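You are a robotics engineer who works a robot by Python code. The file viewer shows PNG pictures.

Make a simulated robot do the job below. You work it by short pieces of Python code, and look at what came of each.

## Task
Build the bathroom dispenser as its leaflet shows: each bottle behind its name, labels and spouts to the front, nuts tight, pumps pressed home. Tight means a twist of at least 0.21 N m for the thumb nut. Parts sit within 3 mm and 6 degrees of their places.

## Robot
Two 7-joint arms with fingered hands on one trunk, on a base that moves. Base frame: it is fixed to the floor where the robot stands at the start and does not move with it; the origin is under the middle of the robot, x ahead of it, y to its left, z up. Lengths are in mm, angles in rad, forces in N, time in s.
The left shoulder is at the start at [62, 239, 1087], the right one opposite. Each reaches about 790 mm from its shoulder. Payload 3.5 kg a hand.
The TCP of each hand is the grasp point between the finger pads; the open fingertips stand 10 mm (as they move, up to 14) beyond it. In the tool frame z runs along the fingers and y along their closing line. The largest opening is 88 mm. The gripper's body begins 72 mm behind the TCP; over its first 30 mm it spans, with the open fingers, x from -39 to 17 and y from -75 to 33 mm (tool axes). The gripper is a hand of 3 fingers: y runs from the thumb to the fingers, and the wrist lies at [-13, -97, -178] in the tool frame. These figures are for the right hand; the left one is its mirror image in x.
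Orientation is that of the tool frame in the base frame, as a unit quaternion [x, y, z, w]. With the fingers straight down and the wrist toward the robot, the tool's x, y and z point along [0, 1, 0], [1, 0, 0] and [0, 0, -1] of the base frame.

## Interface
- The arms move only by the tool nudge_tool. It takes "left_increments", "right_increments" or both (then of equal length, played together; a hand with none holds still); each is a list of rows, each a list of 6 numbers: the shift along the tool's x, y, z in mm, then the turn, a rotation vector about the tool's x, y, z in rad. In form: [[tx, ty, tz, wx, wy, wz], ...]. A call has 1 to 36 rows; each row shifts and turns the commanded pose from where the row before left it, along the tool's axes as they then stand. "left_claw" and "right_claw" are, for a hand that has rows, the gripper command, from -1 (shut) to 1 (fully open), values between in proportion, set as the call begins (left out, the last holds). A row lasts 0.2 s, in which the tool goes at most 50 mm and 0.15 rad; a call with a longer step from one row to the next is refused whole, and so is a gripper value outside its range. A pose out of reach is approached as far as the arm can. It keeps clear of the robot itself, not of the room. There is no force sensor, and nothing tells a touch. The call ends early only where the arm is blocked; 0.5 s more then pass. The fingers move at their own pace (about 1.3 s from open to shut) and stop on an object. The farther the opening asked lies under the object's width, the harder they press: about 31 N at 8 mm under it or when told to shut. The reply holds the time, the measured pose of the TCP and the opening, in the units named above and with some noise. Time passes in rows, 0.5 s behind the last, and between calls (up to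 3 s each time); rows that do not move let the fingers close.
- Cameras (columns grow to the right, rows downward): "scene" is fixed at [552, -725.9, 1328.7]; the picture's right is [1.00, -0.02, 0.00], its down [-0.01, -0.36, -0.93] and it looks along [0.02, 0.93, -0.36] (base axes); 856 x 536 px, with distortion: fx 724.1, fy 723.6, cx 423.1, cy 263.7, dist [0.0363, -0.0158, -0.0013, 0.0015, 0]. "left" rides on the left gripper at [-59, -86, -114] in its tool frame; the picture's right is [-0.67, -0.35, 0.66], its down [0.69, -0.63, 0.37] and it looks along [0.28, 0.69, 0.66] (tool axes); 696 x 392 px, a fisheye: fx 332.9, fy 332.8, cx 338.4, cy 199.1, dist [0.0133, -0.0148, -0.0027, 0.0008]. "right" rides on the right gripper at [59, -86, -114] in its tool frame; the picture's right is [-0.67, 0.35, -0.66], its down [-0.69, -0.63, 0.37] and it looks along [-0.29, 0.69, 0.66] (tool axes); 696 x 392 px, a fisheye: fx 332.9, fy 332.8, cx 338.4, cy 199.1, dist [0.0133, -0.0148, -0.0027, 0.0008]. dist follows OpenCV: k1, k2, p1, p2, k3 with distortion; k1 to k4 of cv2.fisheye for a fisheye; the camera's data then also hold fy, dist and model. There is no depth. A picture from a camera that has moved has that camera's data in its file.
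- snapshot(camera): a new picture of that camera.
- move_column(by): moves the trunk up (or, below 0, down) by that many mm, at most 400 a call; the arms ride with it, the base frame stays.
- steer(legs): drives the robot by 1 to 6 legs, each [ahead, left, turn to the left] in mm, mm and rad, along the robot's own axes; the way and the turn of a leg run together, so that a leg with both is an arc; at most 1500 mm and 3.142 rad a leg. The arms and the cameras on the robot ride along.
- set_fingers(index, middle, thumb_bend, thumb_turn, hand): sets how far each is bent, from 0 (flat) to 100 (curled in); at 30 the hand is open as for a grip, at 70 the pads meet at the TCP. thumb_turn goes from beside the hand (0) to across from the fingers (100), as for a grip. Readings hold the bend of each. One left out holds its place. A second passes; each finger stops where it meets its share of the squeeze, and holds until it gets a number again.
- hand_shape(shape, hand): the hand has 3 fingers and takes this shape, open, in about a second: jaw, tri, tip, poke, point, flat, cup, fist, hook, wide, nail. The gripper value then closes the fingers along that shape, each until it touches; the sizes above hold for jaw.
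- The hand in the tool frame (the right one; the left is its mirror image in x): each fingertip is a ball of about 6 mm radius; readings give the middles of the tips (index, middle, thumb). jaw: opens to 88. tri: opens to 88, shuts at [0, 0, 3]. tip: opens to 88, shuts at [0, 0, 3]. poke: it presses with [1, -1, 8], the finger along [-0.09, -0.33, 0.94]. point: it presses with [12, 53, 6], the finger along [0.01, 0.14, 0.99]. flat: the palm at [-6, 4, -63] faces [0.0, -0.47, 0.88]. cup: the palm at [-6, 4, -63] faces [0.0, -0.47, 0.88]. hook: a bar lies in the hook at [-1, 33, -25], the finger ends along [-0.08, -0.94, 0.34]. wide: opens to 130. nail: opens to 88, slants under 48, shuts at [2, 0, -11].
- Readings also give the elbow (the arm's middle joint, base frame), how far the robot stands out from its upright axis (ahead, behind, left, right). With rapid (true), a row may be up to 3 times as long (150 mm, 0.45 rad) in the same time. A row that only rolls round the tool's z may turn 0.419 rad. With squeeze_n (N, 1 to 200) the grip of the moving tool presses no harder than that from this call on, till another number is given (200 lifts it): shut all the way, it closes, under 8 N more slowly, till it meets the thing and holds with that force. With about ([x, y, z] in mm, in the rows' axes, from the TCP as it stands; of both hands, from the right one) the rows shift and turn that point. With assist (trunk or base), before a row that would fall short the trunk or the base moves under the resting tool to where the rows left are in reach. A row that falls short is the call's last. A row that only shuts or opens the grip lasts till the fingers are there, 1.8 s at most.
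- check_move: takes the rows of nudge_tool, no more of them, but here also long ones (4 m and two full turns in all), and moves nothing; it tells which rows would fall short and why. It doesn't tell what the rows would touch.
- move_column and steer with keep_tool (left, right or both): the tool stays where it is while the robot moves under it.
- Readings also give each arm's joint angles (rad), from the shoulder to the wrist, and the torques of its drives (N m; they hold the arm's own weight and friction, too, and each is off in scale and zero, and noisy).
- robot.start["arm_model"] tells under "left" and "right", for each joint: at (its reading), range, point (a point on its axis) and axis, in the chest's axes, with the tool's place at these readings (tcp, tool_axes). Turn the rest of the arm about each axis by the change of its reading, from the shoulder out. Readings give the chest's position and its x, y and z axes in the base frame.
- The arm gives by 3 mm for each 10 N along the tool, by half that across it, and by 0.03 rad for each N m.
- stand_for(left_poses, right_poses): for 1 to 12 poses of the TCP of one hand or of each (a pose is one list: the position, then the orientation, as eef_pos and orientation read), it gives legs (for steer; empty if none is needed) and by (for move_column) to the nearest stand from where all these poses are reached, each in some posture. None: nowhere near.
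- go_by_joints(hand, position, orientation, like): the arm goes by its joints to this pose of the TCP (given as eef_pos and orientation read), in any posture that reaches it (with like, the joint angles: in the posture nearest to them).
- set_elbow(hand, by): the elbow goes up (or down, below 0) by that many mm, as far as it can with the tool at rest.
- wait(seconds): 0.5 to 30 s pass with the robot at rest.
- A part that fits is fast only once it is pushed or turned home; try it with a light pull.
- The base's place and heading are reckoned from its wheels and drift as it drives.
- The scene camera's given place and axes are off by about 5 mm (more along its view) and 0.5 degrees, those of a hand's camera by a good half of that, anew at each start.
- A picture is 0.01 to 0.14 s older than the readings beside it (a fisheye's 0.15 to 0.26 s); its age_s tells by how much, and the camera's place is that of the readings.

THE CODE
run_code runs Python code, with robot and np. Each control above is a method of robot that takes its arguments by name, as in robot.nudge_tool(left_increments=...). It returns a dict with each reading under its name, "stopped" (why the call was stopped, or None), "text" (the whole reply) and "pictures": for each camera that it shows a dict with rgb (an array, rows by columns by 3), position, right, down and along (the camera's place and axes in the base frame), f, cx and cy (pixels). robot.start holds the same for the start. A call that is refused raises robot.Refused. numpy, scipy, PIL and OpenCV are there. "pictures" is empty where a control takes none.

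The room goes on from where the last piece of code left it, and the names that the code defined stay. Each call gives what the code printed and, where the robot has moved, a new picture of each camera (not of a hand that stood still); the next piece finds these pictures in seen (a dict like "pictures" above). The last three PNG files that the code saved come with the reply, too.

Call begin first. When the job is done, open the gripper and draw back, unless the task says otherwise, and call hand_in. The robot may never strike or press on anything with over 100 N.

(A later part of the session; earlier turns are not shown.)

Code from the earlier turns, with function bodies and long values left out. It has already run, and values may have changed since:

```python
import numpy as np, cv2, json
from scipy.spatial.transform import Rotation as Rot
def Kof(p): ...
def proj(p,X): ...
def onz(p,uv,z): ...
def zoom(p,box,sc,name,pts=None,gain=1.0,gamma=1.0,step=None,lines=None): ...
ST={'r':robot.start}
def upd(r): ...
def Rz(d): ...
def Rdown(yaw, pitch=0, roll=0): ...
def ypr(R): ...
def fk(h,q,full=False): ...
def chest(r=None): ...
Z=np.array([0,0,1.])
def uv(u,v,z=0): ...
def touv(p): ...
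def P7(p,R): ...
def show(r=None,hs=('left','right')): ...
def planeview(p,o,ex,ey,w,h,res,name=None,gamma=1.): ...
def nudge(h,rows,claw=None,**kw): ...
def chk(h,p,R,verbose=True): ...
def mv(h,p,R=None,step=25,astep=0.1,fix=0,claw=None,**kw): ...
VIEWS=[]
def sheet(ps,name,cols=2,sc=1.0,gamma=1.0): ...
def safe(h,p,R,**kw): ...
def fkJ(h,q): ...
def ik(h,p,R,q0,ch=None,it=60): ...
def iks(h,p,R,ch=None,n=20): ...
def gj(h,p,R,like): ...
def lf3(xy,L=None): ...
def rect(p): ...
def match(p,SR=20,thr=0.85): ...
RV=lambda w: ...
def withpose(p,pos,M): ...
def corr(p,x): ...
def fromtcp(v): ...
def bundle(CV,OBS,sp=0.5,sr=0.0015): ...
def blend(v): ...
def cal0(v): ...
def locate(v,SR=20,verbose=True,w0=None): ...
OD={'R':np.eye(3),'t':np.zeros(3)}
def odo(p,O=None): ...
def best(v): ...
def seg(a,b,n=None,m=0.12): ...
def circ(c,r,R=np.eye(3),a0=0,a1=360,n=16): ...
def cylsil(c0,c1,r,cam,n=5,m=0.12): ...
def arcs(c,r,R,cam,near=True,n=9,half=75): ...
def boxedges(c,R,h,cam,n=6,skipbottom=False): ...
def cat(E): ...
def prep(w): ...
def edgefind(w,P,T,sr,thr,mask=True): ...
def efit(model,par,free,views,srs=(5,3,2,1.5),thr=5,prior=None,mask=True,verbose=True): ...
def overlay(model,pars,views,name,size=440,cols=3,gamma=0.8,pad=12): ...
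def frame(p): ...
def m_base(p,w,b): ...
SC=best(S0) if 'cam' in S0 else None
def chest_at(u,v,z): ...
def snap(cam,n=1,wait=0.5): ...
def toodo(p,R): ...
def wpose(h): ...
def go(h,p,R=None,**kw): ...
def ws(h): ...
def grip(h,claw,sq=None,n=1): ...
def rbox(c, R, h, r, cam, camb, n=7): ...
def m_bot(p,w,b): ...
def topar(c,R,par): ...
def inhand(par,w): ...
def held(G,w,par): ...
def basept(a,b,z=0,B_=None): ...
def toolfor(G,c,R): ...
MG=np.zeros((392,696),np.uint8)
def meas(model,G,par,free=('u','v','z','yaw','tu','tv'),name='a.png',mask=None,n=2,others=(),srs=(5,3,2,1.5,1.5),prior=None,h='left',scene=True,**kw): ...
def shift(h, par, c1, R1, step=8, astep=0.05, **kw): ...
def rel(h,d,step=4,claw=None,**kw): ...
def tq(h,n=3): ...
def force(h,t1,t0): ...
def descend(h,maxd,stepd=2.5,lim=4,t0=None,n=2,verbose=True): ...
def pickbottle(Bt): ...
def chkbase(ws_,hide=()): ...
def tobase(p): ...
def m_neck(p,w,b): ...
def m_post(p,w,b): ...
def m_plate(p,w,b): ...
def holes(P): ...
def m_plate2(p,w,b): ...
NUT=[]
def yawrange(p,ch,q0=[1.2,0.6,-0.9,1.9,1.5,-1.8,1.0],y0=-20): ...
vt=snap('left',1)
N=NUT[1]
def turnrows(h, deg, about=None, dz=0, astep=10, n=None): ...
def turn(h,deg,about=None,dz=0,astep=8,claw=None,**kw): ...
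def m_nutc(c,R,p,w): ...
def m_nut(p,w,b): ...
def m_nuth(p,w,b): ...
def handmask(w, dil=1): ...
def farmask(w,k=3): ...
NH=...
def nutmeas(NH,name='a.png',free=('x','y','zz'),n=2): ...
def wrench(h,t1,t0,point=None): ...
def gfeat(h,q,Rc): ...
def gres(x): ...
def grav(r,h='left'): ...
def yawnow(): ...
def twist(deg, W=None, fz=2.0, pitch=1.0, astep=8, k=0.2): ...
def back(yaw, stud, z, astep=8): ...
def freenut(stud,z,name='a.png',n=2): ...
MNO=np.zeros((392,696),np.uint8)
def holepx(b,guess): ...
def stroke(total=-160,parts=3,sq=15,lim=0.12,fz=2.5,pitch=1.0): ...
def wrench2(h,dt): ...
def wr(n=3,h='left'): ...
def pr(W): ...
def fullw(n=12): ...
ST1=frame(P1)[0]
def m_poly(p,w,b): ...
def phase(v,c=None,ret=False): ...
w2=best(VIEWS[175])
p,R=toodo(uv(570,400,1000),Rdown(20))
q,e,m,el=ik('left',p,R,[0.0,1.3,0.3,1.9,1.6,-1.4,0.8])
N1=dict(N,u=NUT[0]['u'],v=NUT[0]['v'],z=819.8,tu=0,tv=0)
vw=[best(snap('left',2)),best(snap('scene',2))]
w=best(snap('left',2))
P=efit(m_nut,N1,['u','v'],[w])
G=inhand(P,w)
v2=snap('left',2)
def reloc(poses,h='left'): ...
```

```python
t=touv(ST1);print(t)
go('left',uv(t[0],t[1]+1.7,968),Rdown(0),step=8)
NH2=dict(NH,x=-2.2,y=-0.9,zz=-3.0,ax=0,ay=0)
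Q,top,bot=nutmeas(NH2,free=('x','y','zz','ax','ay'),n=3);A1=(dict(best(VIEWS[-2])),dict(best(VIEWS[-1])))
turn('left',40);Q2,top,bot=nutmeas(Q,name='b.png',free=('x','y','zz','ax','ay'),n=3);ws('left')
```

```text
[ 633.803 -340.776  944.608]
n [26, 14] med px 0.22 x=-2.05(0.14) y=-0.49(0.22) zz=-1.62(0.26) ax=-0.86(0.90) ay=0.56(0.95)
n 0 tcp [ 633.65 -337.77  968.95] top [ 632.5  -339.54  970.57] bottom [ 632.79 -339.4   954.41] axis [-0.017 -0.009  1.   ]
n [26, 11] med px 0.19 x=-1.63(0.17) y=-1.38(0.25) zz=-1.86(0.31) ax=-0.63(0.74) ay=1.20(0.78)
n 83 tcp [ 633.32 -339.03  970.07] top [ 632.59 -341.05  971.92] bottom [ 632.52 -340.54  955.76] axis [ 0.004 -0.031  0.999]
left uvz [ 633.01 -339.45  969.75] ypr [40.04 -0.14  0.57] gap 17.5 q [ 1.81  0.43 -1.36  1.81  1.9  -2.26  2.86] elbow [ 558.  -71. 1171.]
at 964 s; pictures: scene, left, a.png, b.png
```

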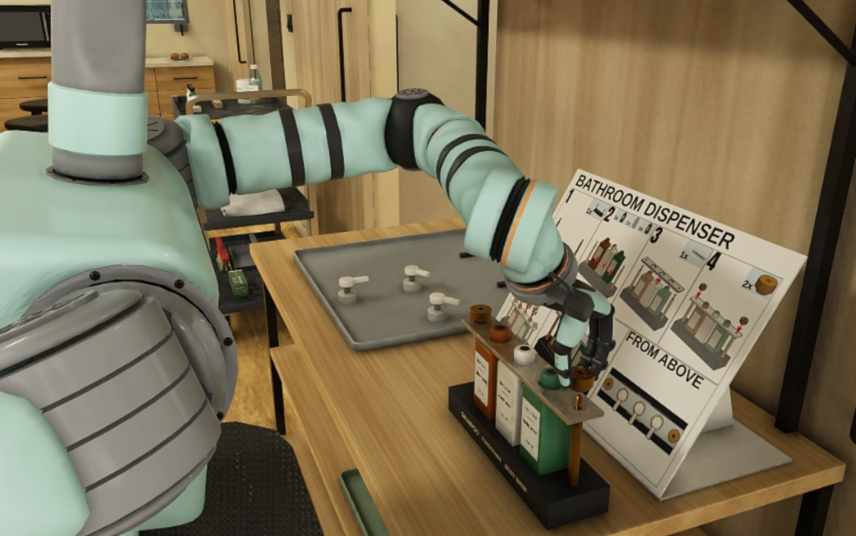

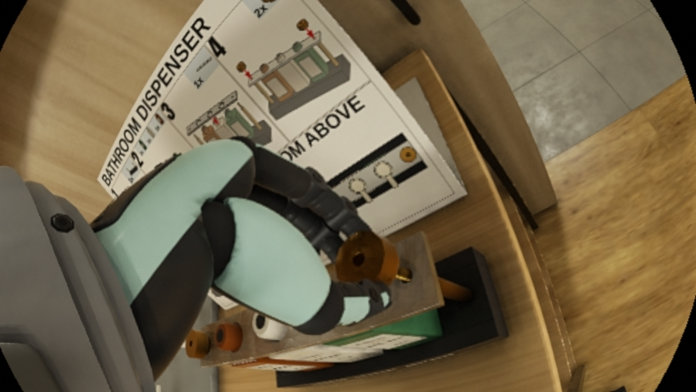

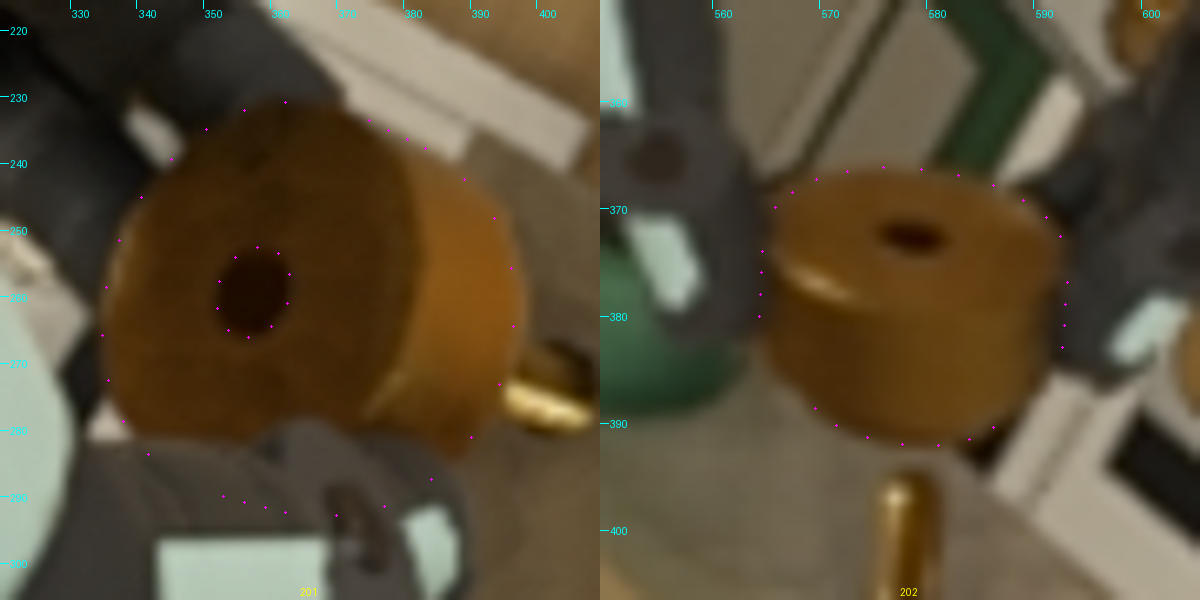

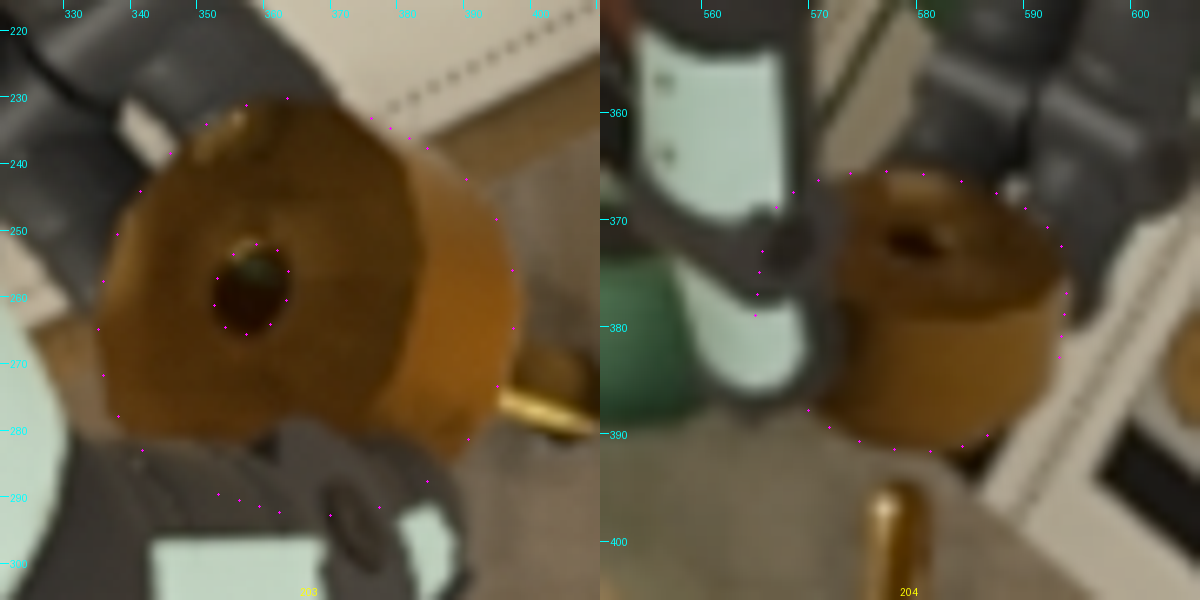

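```python
NH2=dict(Q2,x=-1.8,y=-1.0,zz=-1.8,ay=0.9,ax=-0.7)
rel('left',ST1+Z*3-bot,step=2);Q,top,bot=nutmeas(NH2)
d=ST1-bot;d[2]=-1.5;rel('left',d,step=1);W=wr(2);pr(W)
for i in range(14):
    rel('left',uv(np.clip(.25*W[0],-.7,.7),np.clip(.25*W[1],-.7,.7),-1),step=.5);W=wr(2);pr(W)
    if W[2]>3: break
Q,top,bot=nutmeas(NH2,free=('x','y','zz','ax','ay'))
```

```text
n [27, 11] med px 0.21 x=-2.56(0.18) y=-0.72(0.27) zz=-2.25(0.33)
n 84 tcp [ 633.41 -339.35  961.13] top [ 633.63 -342.02  963.36] bottom [ 633.59 -341.59  947.2 ] axis [ 0.002 -0.027  1.   ]
yaw 40.0 [ 633.9 -338.6  959.1] F [ 0.3  0.1 -0.5] M [-0.018  0.005 -0.022] t7 0.012 gap 17.2
yaw 40.0 [ 634.8 -337.7  958.5] F [ 0.  -0.1 -0.5] M [-0.005 -0.019 -0.005] t7 -0.003 gap 17.1
yaw 40.0 [ 633.5 -339.2  957.7] F [ 0.6  0.1 -0.5] M [0.001 0.002 0.002] t7 -0.008 gap 17.1
yaw 40.0 [ 635.3 -338.7  957.4] F [ 0.1  0.7 -0.4] M [-0.009 -0.006 -0.012] t7 0.022 gap 17.7
yaw 40.0 [ 633.6 -339.6  956.5] F [-0.1  0.  -0.6] M [-0.002 -0.018 -0.001] t7 0.002 gap 18.0
yaw 40.0 [ 635.2 -337.4  955.5] F [ 0.1  0.1 -0.6] M [-0.014 -0.026 -0.009] t7 -0.003 gap 18.1
yaw 40.0 [ 634.1 -336.8  953.8] F [ 0.1  0.  -0.6] M [ 0.004 -0.015 -0.007] t7 0.007 gap 18.1
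yaw 40.0 [ 635.  -338.8  953.2] F [-0.   0.1 -0.3] M [ 0.006 -0.009 -0.002] t7 0.007 gap 17.8
yaw 40.0 [ 635.  -337.2  951.4] F [ 0.1  0.  -0.4] M [-0.021  0.005 -0.02 ] t7 0.007 gap 17.8
yaw 40.0 [ 634.7 -336.3  952.7] F [ 0.4  0.4 -0.5] M [-0.006 -0.008 -0.017] t7 0.012 gap 17.8
yaw 40.0 [ 633.8 -337.5  950.5] F [ 0.7  1.9 -1.6] M [-0.01  -0.    -0.008] t7 0.047 gap 17.8
yaw 40.0 [ 633.9 -337.2  950.2] F [-1.1 -0.3  0.7] M [ 0.021 -0.016 -0.006] t7 0.022 gap 17.8
yaw 40.0 [ 633.5 -337.4  950.1] F [2.6 0.9 1.5] M [-0.014  0.006 -0.012] t7 -0.038 gap 17.9
yaw 40.0 [ 634.6 -337.3  949.8] F [-0.1 -0.   3.4] M [-0.001 -0.025  0.012] t7 -0.043 gap 17.9
n [24, 10] med px 0.32 x=-2.86(0.31) y=-0.73(0.43) zz=-1.93(0.56) ax=-2.81(0.92) ay=0.50(1.05)
n 84 tcp [ 633.83 -337.3   949.72] top [ 634.14 -340.24  951.64] bottom [ 634.67 -339.83  935.49] axis [-0.033 -0.026  0.999]
at 994 s; pictures: scene, left, a.png
```

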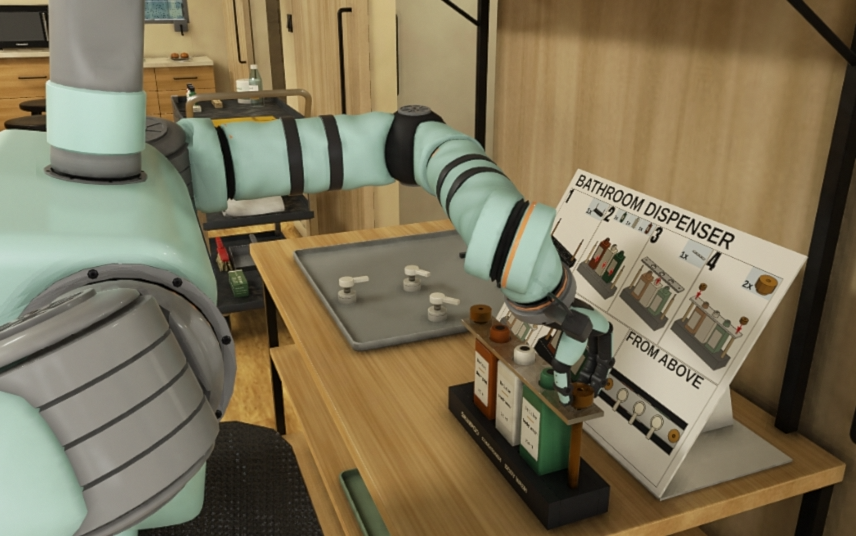

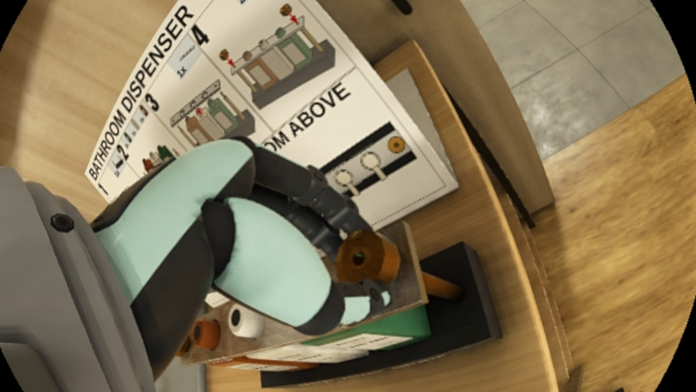

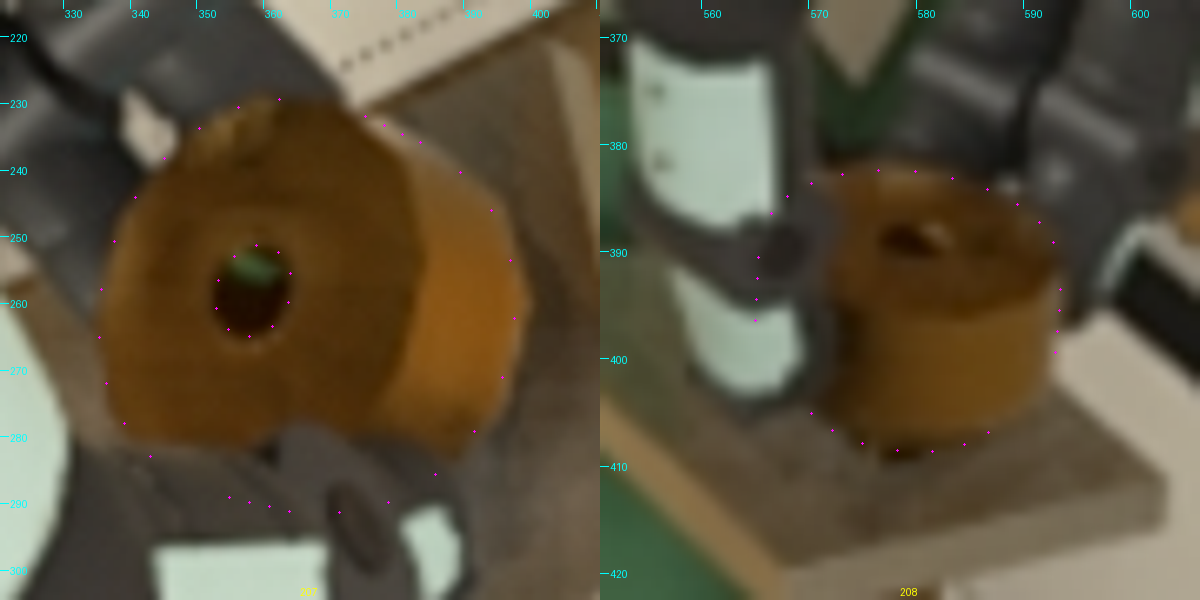

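```python
AB=np.array([-1.9,-0.7,3])
def stroke(total=-160,parts=4,sq=15,lim=0.09,fz=1.0,pitch=1.0,close=-0.66):
    grip('left',close,sq,n=3);W=wr(2);rel('left',uv(0.2*W[0],0.2*W[1],np.clip(0.35*(W[2]-fz),-1.2,1)),step=.6);W=wr(2);pr(W)
    for i in range(parts):
        if twist(total/parts,W,fz=fz,pitch=pitch) is None: return W,'refused'
        W=wr(2);pr(W)
        if W[5]>lim or np.abs(W[:3]).max()>8: return W,'stiff'
    return W,'ok'
W=wr(2)
for i in range(4):
    if twist(-40,W,fz=2.5) is None: break
    W=wr(2);pr(W)
    if abs(W[5])>0.12 or np.abs(W[:3]).max()>8: break
else:
    zt=951.5
    for k in range(3):
        grip('left',-0.12,n=3);back(40,ST1,zt-4);P,a=freenut(ST1,zt);zt=P['z']
        W,res=stroke(fz=2)
        if res!='ok': print(res);break
        zt-=0.44
```

```text
yaw 0.3 [ 635.9 -338.4  949.3] F [-0.6  0.   3.2] M [ 0.024 -0.011  0.051] t7 -0.048 gap 18.0
yaw -39.6 [ 637.8 -340.3  950.2] F [ 2.6 -0.   2.2] M [-0.011  0.009  0.022] t7 0.012 gap 17.9
yaw -79.6 [ 637.2 -342.5  949.2] F [ 2.5 -1.   1.6] M [ 0.006  0.03  -0.012] t7 0.052 gap 17.9
yaw -119.7 [ 635.9 -342.5  949.9] F [ 0.7 -3.8  3.5] M [0.    0.006 0.03 ] t7 0.027 gap 18.0
gap 38.2 bend [52.0, 53.0, 52.0, 100.0] tips [[-7.2, 25.6, 2.5], [7.9, 24.7, 3.1], [0.0, -25.7, 1.7]]
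n [37, 14] med px 0.43 u=633.44(0.27) v=-341.21(0.33) z=952.68(0.44)
n 86 in tool [-2.96  0.14 -4.95]
gap 24.3 bend [60.0, 61.0, 59.0, 100.0] tips [[-7.6, 18.4, 2.9], [7.8, 16.5, 1.0], [0.2, -16.5, 1.3]]
yaw 40.1 [ 631.8 -339.4  947.6] F [-0.1  1.   1.5] M [-0.012 -0.017  0.009] t7 -0.003 gap 22.3
yaw -0.1 [ 634.6 -339.   947.4] F [-0.4  2.   1.1] M [-0.032 -0.01  -0.023] t7 0.057 gap 22.1
yaw -40.2 [ 635.2 -340.8  946.9] F [-1.7  2.9  1. ] M [0.011 0.002 0.012] t7 0.017 gap 21.8
yaw -80.4 [ 635.8 -341.2  946.6] F [0.2 4.7 1.2] M [0.003 0.005 0.024] t7 -0.003 gap 21.7
yaw -120.2 [ 634.5 -340.7  947.6] F [3.4 4.  1.4] M [-0.004  0.008  0.021] t7 -0.003 gap 21.5
gap 39.4 bend [52.0, 53.0, 50.0, 100.0] tips [[-6.4, 25.6, 3.4], [7.2, 25.7, 3.0], [-0.1, -25.8, 2.1]]
n [36, 16] med px 0.27 u=633.44(0.16) v=-340.86(0.23) z=951.91(0.30)
n 88 in tool [-2.39 -0.24 -4.13]
gap 21.2 bend [60.0, 64.0, 60.0, 100.0] tips [[-7.8, 16.2, 3.1], [7.6, 13.8, 1.9], [0.2, -16.9, 2.6]]
yaw 40.0 [ 632.6 -338.6  946.8] F [-1.  -0.9  0.7] M [ 0.004 -0.008 -0.005] t7 -0.003 gap 21.2
yaw 0.2 [ 634.2 -337.3  947.3] F [-0.2  2.4  2.1] M [-0.034 -0.014 -0.01 ] t7 0.052 gap 19.9
yaw -40.2 [ 636.6 -338.1  947.2] F [3.  1.6 1.9] M [-0.009 -0.004  0.017] t7 0.072 gap 20.1
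yaw -80.2 [ 637.2 -341.3  948.4] F [ 5.9 -0.1  2.1] M [-0.003  0.007  0.02 ] t7 0.148 gap 20.1
yaw -120.0 [ 636.4 -342.1  947.3] F [ 5.  -1.6  1.4] M [-0.009  0.007  0.006] t7 0.148 gap 19.9
gap 39.1 bend [52.0, 53.0, 51.0, 100.0] tips [[-7.3, 25.0, 3.8], [8.0, 25.3, 3.4], [0.3, -26.8, 2.0]]
n [38, 16] med px 0.28 u=633.23(0.22) v=-341.36(0.28) z=952.09(0.36)
n 88 in tool [-4.13  0.15 -5.24]
gap 23.8 bend [59.0, 61.0, 59.0, 100.0] tips [[-7.2, 17.9, 2.7], [7.2, 15.8, 2.1], [0.3, -16.6, 2.2]]
yaw 40.1 [ 632.6 -337.6  947.1] F [ 0.5 -0.4  0.1] M [-0.004 -0.027  0.003] t7 -0.033 gap 23.4
yaw 0.1 [ 634.4 -338.5  947.4] F [-0.4  2.3  1.8] M [-0.024  0.023  0.038] t7 0.012 gap 21.8
yaw -39.7 [ 635.2 -338.   946.8] F [3.3 2.6 2.1] M [-0.002  0.003  0.021] t7 0.093 gap 20.6
yaw -80.0 [ 636.5 -341.5  946.4] F [3.4 1.1 1.6] M [-0.001  0.009  0.018] t7 0.078 gap 20.6
yaw -120.0 [ 634.7 -342.1  946.7] F [ 2.3 -0.4  1.4] M [0.004 0.009 0.005] t7 0.048 gap 21.2
at 1073 s; pictures: scene, left, a.png
```

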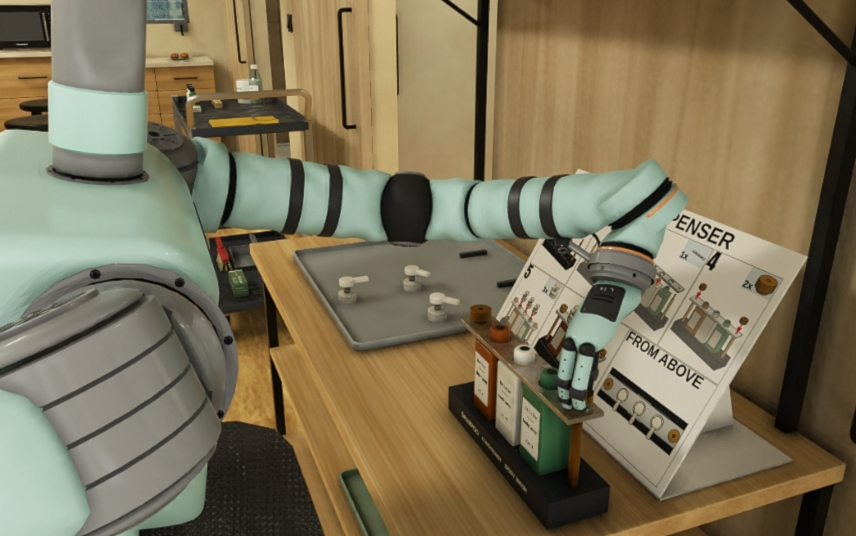

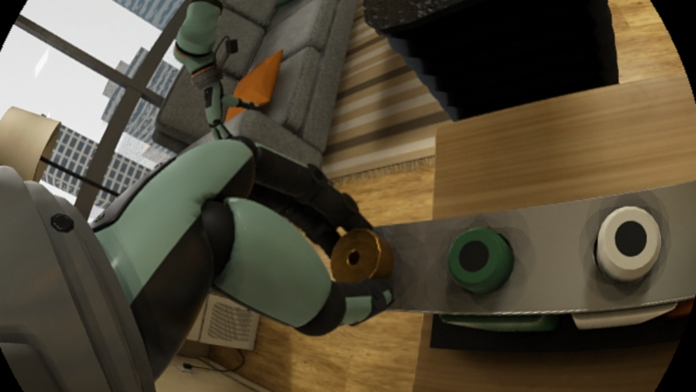

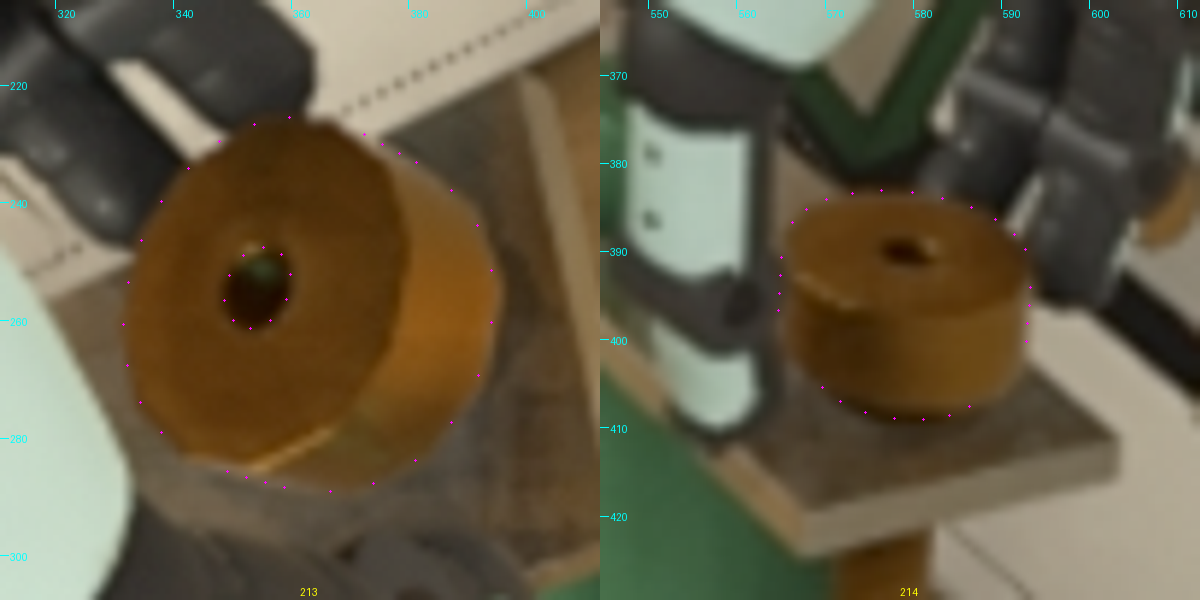

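```python
def holez(b,stud):
    g=b['rgb'].astype(float)[...,:2].sum(2);c=stud.copy();c[2]=950;x,y=np.round(proj(SC,c)[0]).astype(int);a=cv2.GaussianBlur(g,(0,0),1)[y-4:y+5,x-4:x+5];j,i=np.unravel_index(a.argmin(),a.shape)
    q=holepx(b,[x-4+i,y-4+j]);zs=np.arange(940,960,.02);rows=proj(SC,np.c_[np.full(len(zs),c[0]),np.full(len(zs),c[1]),zs])[:,1];return q.round(2),round(zs[np.abs(rows-q[1]).argmin()],2)
for i in(208,210,212,214): print(i,holez(VIEWS[i],ST1))
for k in range(2):
    grip('left',-0.12,n=3);back(40,ST1,zt-4);P,a=freenut(ST1,zt);zt=holez(VIEWS[-1],ST1)[1];print('hole z',zt)
    W,res=stroke(fz=2)
    if res!='ok': print(res);break
    zt-=0.44
```

```text
208 (array([579.09, 389.14]), np.float64(952.62))
210 (array([578.94, 389.39]), np.float64(952.32))
212 (array([579.06, 389.92]), np.float64(951.72))
214 (array([578.87, 390.17]), np.float64(951.44))
gap 39.4 bend [52.0, 53.0, 51.0, 100.0] tips [[-7.4, 25.8, 2.9], [7.6, 24.9, 3.1], [-0.1, -27.7, 2.3]]
n [33, 16] med px 0.41 u=632.79(0.22) v=-341.99(0.29) z=952.30(0.37)
n 89 in tool [-3.91 -1.04 -5.81]
hole z 950.78
gap 20.9 bend [60.0, 63.0, 60.0, 100.0] tips [[-7.6, 17.5, 2.9], [7.6, 15.2, 2.3], [0.1, -15.7, 1.3]]
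yaw 40.5 [ 632.8 -338.   947. ] F [-1.2 -0.5  1.1] M [ 0.021 -0.023  0.013] t7 -0.003 gap 20.8
yaw 0.1 [ 635.  -337.6  946.2] F [0.7 1.9 0.6] M [-0.012  0.008 -0.023] t7 0.067 gap 20.9
yaw -39.9 [ 635.5 -338.2  945.5] F [2.7 1.7 1.4] M [0.    0.005 0.013] t7 0.073 gap 20.2
yaw -79.6 [ 636.4 -341.1  947.1] F [3.8 0.8 1.5] M [-0.034  0.005 -0.009] t7 0.123 gap 18.9
yaw -120.0 [ 636.3 -342.4  946.8] F [ 2.5 -1.   1.5] M [-0.015 -0.036  0.034] t7 0.067 gap 19.2
gap 37.4 bend [52.0, 53.0, 55.0, 100.0] tips [[-8.1, 24.4, 3.4], [7.7, 25.0, 2.7], [-0.3, -26.3, 2.2]]
n [38, 14] med px 0.32 u=632.26(0.17) v=-342.42(0.23) z=952.44(0.33)
n 87 in tool [-5.05 -2.28 -5.21]
hole z 950.46
gap 22.5 bend [59.0, 64.0, 60.0, 100.0] tips [[-7.4, 18.7, 3.0], [7.3, 13.9, 1.3], [-0.6, -15.6, 1.9]]
yaw 40.1 [ 633.1 -338.1  946.8] F [-1.8  1.8  1.7] M [-0.03  -0.005  0.001] t7 0.047 gap 21.7
yaw -0.2 [ 633.7 -336.9  945.1] F [0.8 3.6 1.5] M [-0.006 -0.002  0.023] t7 0.082 gap 21.5
yaw -40.4 [ 635.6 -336.9  946.9] F [4.  2.9 1.8] M [-0.005  0.006  0.028] t7 0.112 gap 22.9
yaw -80.1 [ 638.  -338.9  946.5] F [ 5.3 -0.9  0.7] M [-0.005  0.004  0.009] t7 0.147 gap 22.9
yaw -120.3 [ 636.1 -342.   946.1] F [ 5.5 -2.4  1.4] M [-0.    -0.016  0.038] t7 0.153 gap 22.8
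at 1118 s; pictures: scene, a.png
```

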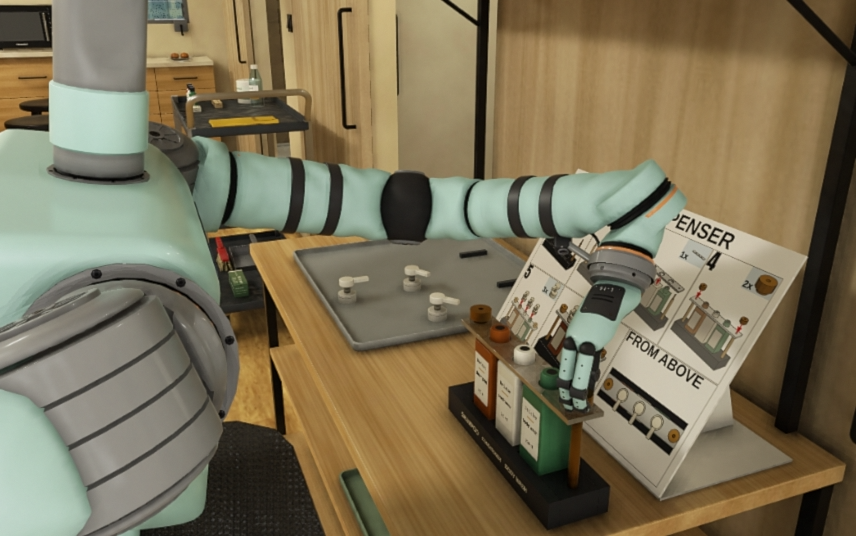

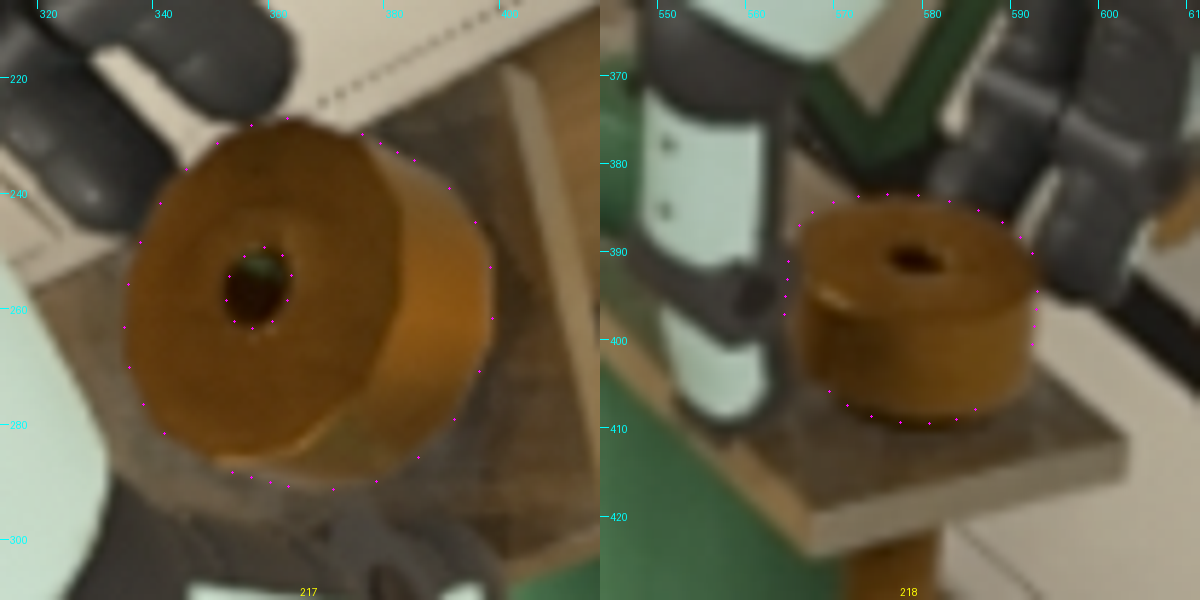

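```python
def centre(stud,zt,name='a.png',tol=0.7):
    for it in range(3):
        a=dict(best(snap('left',1)));a['mask']=farmask(a,3)|MNO;t=touv(stud)
        P=efit(m_nut,dict(N,u=t[0],v=t[1],z=zt,tu=0,tv=0),['u','v'],[a],srs=(5,3,2,1.5),thr=3,verbose=False);g=inhand(P,a)[0]
        e=np.array([g[0]-AB[0],g[1]-AB[1],g[2]+4.0]);print('  nut uv %.2f %.2f'%(P['u'],P['v']),'n',a['n'],'in tool',g.round(1))
        if (np.abs(e)<[tol,tol+.5,1.3]).all() or it==2: break
        nudge('left',[list(e/2)+[0,0,0]]*2)
    if name: overlay(m_nut,P,[a],name,size=500,cols=1,pad=20)
    return P,a
for k in range(7):
    grip('left',-0.12,n=3);back(40,ST1,zt-4);zt=holez(snap('scene',2),ST1)[1];print('hole z',zt);P,a=centre(ST1,zt-0.2)
    W,res=stroke(fz=1)
    if res!='ok': print(res);break
    zt-=0.44
```

```text
gap 39.2 bend [53.0, 52.0, 51.0, 100.0] tips [[-6.6, 24.7, 2.9], [7.1, 24.9, 3.5], [0.0, -25.1, 2.0]]
hole z 949.9
  nut uv 633.73 -340.62 n 88 in tool [-2.7  0.2 -4.2]
  nut uv 633.67 -340.81 n 88 in tool [-3.4 -1.5 -4. ]
  nut uv 633.76 -340.68 n 88 in tool [-1.1 -0.9 -4. ]
gap 22.9 bend [61.0, 62.0, 59.0, 100.0] tips [[-7.1, 16.9, 3.3], [7.0, 16.6, 1.9], [-1.1, -17.7, 2.5]]
yaw 40.0 [ 633.5 -339.9  945.1] F [-2.1 -1.3 -1.2] M [ 0.001 -0.     0.015] t7 0.007 gap 22.9
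yaw -0.2 [ 633.8 -340.1  943.6] F [-4.2  1.1  1.2] M [ 0.013 -0.011  0.016] t7 0.017 gap 22.8
yaw -40.1 [ 634.  -340.5  943.4] F [-3.6  4.1  1.3] M [-0.002  0.001  0.017] t7 -0.003 gap 22.1
yaw -79.7 [ 634.1 -340.4  943.3] F [-1.4  6.1  0.8] M [-0.004  0.014  0.031] t7 -0.053 gap 22.1
yaw -120.1 [ 634.9 -340.9  944.3] F [2.1 5.7 0.2] M [-0.007  0.008  0.027] t7 -0.058 gap 22.0
gap 39.2 bend [53.0, 53.0, 52.0, 100.0] tips [[-7.1, 25.1, 2.9], [7.0, 24.9, 3.0], [0.3, -25.8, 1.6]]
hole z 949.54
  nut uv 633.95 -340.79 n 88 in tool [-2.1  0.9 -4.8]
  nut uv 633.65 -340.69 n 88 in tool [-2.2 -0.6 -4.2]
gap 21.8 bend [61.0, 63.0, 60.0, 100.0] tips [[-7.4, 16.5, 2.3], [7.4, 13.1, 2.1], [-0.1, -17.3, 1.9]]
yaw 40.0 [ 633.4 -339.5  947.1] F [-2.5 -0.2 -0.3] M [-0.    -0.006 -0.01 ] t7 0.053 gap 20.9
yaw -0.2 [ 634.2 -337.9  945.5] F [-3.5  1.4  1. ] M [ 0.006 -0.006  0.02 ] t7 0.022 gap 20.8
yaw -40.0 [ 635.5 -339.7  944.2] F [1.  1.9 1.4] M [-0.022  0.01  -0.002] t7 0.047 gap 20.8
yaw -80.4 [ 636.8 -341.4  945.5] F [ 4.   3.2 -0.7] M [-0.009  0.003 -0.003] t7 0.148 gap 21.3
yaw -120.2 [ 637.3 -342.6  945.1] F [3.2 0.4 1.2] M [-0.007  0.002  0.021] t7 0.058 gap 21.8
gap 38.7 bend [53.0, 53.0, 51.0, 100.0] tips [[-6.7, 24.1, 3.7], [7.3, 24.6, 3.6], [-0.6, -26.3, 1.4]]
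hole z 949.08
  nut uv 633.74 -340.56 n 88 in tool [-1.2  1.5 -4.4]
  nut uv 633.68 -340.52 n 87 in tool [-2.  -0.3 -3.6]
gap 20.4 bend [60.0, 62.0, 59.0, 100.0] tips [[-8.3, 15.6, 4.4], [7.0, 15.1, 3.0], [-0.2, -18.2, 2.1]]
yaw 40.1 [ 634.7 -338.8  946.2] F [-0.6 -0.9  1.5] M [ 0.017 -0.009  0.004] t7 -0.018 gap 20.0
yaw -0.2 [ 635.2 -337.9  944. ] F [-0.2  2.3 -1.4] M [-0.009  0.033 -0.006] t7 0.077 gap 19.5
yaw -39.9 [ 636.9 -339.4  943.9] F [1.1 1.7 2.1] M [-0.008  0.026 -0.021] t7 0.047 gap 19.3
yaw -80.0 [ 636.5 -340.2  944.5] F [ 2.4 -0.3  0.3] M [ 0.022  0.017 -0.021] t7 0.072 gap 18.6
yaw -120.1 [ 636.6 -342.2  944.3] F [ 1.8 -2.   1.5] M [-0.006  0.025  0.009] t7 0.057 gap 18.4
gap 37.5 bend [52.0, 53.0, 53.0, 100.0] tips [[-8.3, 24.8, 4.5], [7.0, 25.5, 3.2], [0.3, -26.1, 2.3]]
hole z 948.8
  nut uv 633.60 -340.76 n 88 in tool [-0.8 -0.3 -4.3]
  nut uv 633.59 -340.67 n 87 in tool [-2.  -0.7 -3.7]
gap 20.8 bend [60.0, 62.0, 61.0, 100.0] tips [[-7.3, 16.9, 3.5], [7.9, 15.5, 2.2], [0.4, -16.1, 1.8]]
yaw 40.3 [ 634.2 -338.2  944.3] F [-0.9  0.7 -0.1] M [ 0.021 -0.015  0.05 ] t7 0.002 gap 21.3
yaw 0.0 [ 635.9 -338.7  943.5] F [-1.4  2.   1. ] M [-0.003  0.022  0.06 ] t7 0.002 gap 20.6
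yaw -39.6 [ 634.9 -339.7  943.5] F [0.5 2.3 1.4] M [-0.024  0.038  0.128] t7 -0.073 gap 19.7
stiff
at 1208 s; pictures: scene, left, a.png
```

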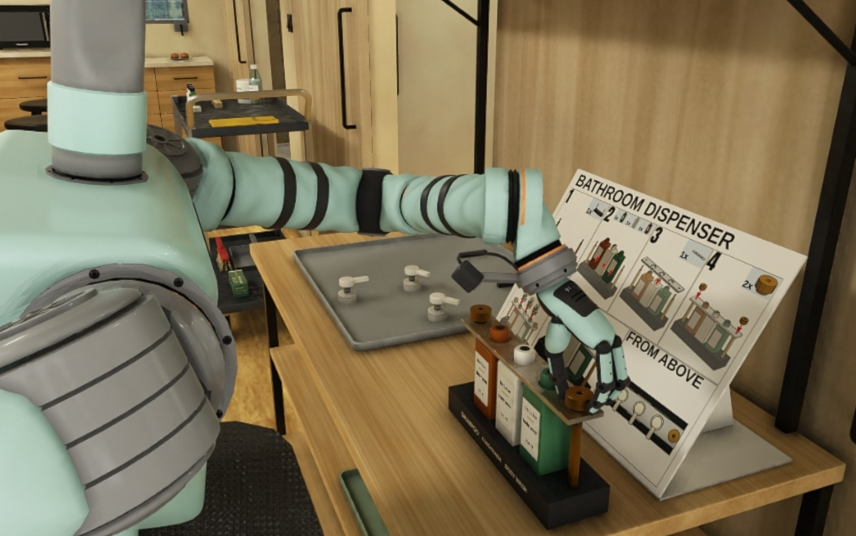

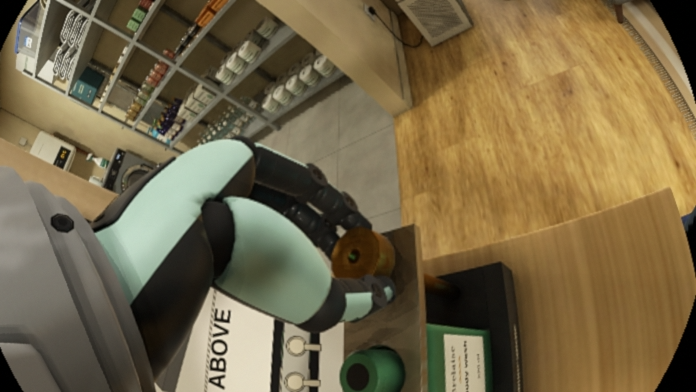

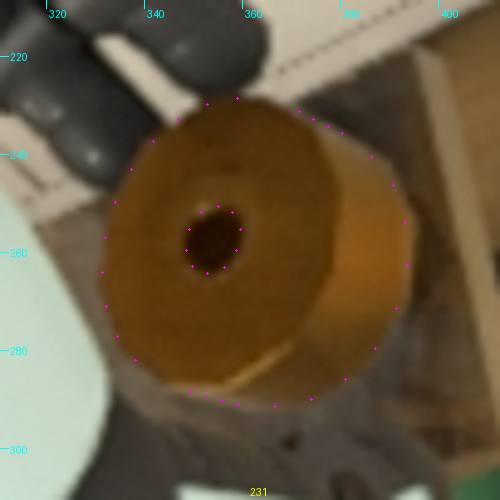

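```python
TL=[]
def tighten(n,deg,lim,fmax=6):
    W=wr(2)
    for i in range(n):
        twist(deg,W,fz=0,astep=3,k=0.15);W=wr(2);pr(W);v=snap('left',1);TL.append((v,W));tips=ST['r']['left_fingertips']
        if W[5]>lim or np.abs(W[:3]).max()>fmax or tips[2][0]>3: break
    print(tips);grip('left',-0.1,n=2);return W
tighten(3,-9,0.195)
back(35,ST1,944.3);P,a=centre(ST1,948.2);TL.append((VIEWS[-1],np.zeros(6)))
grip('left',-0.68,26,n=3)
tighten(6,-7,0.30)
back(35,ST1,944.3);P,a=centre(ST1,948.1);TL.append((VIEWS[-1],np.zeros(6)))
c=ST1.copy();c[2]=948.1
for v,W in TL:
    ph,e,Q,w=phase(v,c);print(v['id'],'hand yaw %.1f'%ypr(w['tR'])[0],'phase %.1f'%ph,'Mz %.3f'%W[5],'err %.2f'%e)
```

```text
yaw -48.6 [ 636.1 -338.9  945. ] F [-0.1  1.3 -1.1] M [0.004 0.022 0.185] t7 -0.124 gap 20.7
yaw -57.8 [ 634.6 -339.3  944.9] F [-2.3  1.1 -0.5] M [ 0.012 -0.039  0.203] t7 -0.184 gap 21.5
[[-6.9, 16.2, 3.0], [6.8, 16.5, 3.0], [1.2, -16.1, 2.5]]
gap 38.9 bend [52.0, 52.0, 53.0, 100.0] tips [[-8.0, 26.7, 2.6], [7.0, 26.3, 3.3], [-0.4, -26.9, 3.2]]
  nut uv 633.94 -340.70 n 77 in tool [-2.8  0.3 -3.9]
  nut uv 633.51 -340.32 n 75 in tool [-2.3 -0.2 -3.5]
gap 20.1 bend [60.0, 63.0, 60.0, 100.0] tips [[-6.9, 16.9, 2.0], [8.3, 14.4, 2.1], [-0.2, -16.4, 1.9]]
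yaw 28.5 [ 634.4 -338.3  944.1] F [-2.4  0.3 -0.8] M [-0.012 -0.009  0.106] t7 -0.044 gap 20.2
yaw 21.5 [ 633.4 -336.8  943.9] F [0.3 5.3 1.9] M [ 0.002 -0.03   0.035] t7 0.107 gap 16.9
yaw 14.3 [ 634.6 -334.6  944.9] F [0.1 6.8 0.9] M [-0.017 -0.027 -0.006] t7 0.193 gap 17.6
[[-8.1, 16.7, 3.6], [7.6, 12.6, 3.1], [-0.1, -15.4, 2.0]]
gap 39.2 bend [52.0, 52.0, 52.0, 100.0] tips [[-7.9, 25.8, 3.4], [6.6, 25.9, 3.1], [0.3, -27.6, 2.9]]
  nut uv 633.95 -340.50 n 74 in tool [-0.2 -0.5 -4.5]
  nut uv 633.89 -340.48 n 75 in tool [-2.2 -0.3 -3.4]
232 hand yaw -48.6 phase 27.3 Mz 0.185 err 0.27
233 hand yaw -57.8 phase 21.6 Mz 0.203 err 0.29
235 hand yaw 35.1 phase 21.0 Mz 0.000 err 0.29
236 hand yaw 28.4 phase 21.1 Mz 0.106 err 0.27
237 hand yaw 21.0 phase 20.8 Mz 0.035 err 0.24
238 hand yaw 14.3 phase 21.0 Mz -0.006 err 0.29
240 hand yaw 34.9 phase 20.3 Mz 0.000 err 0.29
at 1236 s; pictures: scene, left, a.png
```

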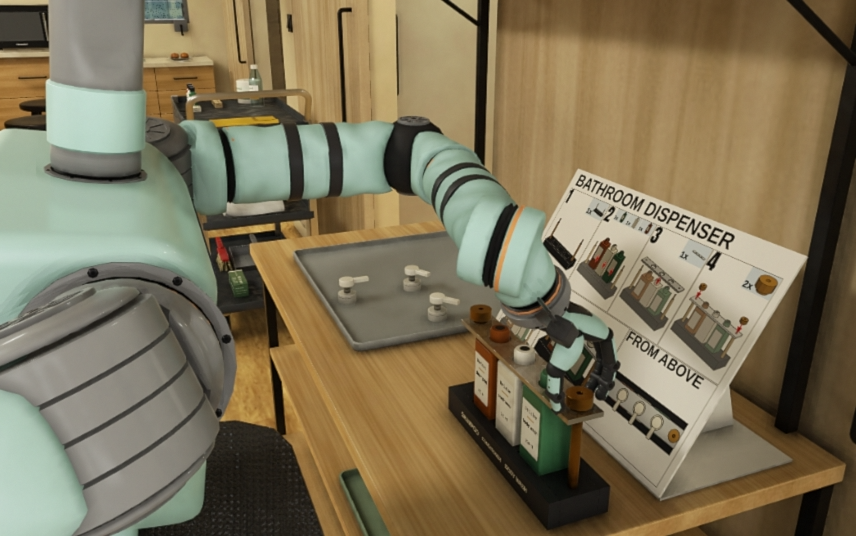

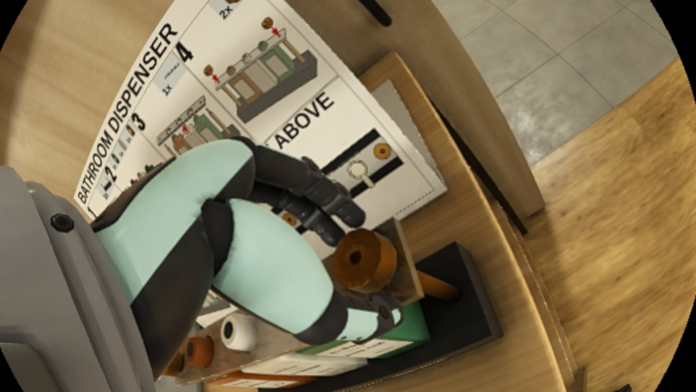

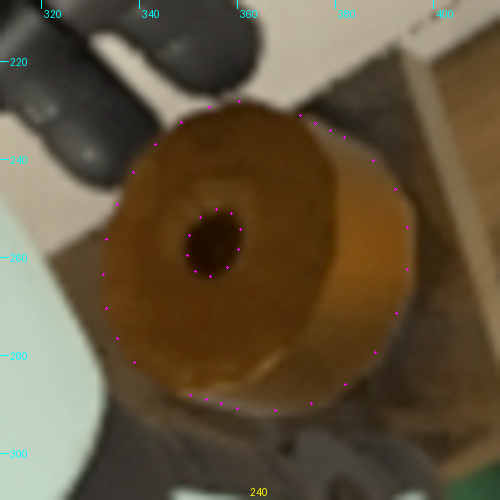

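```python
ims=[]
for v in[vt,VIEWS[240],VIEWS[236],VIEWS[238],VIEWS[233],VIEWS[184]]:
    w=cal0(v);tips=np.array(v['read']['left_fingertips']);P_=v['tcp']+tips@v['tR'].T;L=[]
    for X in P_:
        d=X-w['position'];d/=np.linalg.norm(d);e1=np.cross(d,Z);e1/=np.linalg.norm(e1);e2=np.cross(d,e1);t=np.linspace(0,2*np.pi,30)
        L.append(proj(w,X+6*(np.outer(np.cos(t),e1)+np.outer(np.sin(t),e2))))
    ims.append(zoom(v,(295,195,420,330),3.8,None,gamma=.55,lines=L));print(tips.tolist())
sheet(ims,'a.png',cols=3)
```

```text
[[-7.6, 25.3, 4.0], [7.4, 25.0, 3.5], [0.0, -26.4, 1.5]]
[[-7.9, 25.8, 3.4], [6.6, 25.9, 3.1], [0.3, -26.7, 3.3]]
[[-7.1, 16.7, 3.3], [6.5, 15.2, 3.0], [-1.9, -15.5, 1.9]]
[[-8.1, 16.7, 3.6], [7.6, 12.6, 3.1], [-0.1, -15.4, 2.0]]
[[-6.9, 16.2, 3.0], [6.8, 16.5, 3.0], [1.2, -16.1, 2.5]]
[[-1.9, 16.1, 2.6], [9.1, 11.9, 3.1], [2.3, -15.4, 1.7]]
at 1236 s; pictures: a.png
```

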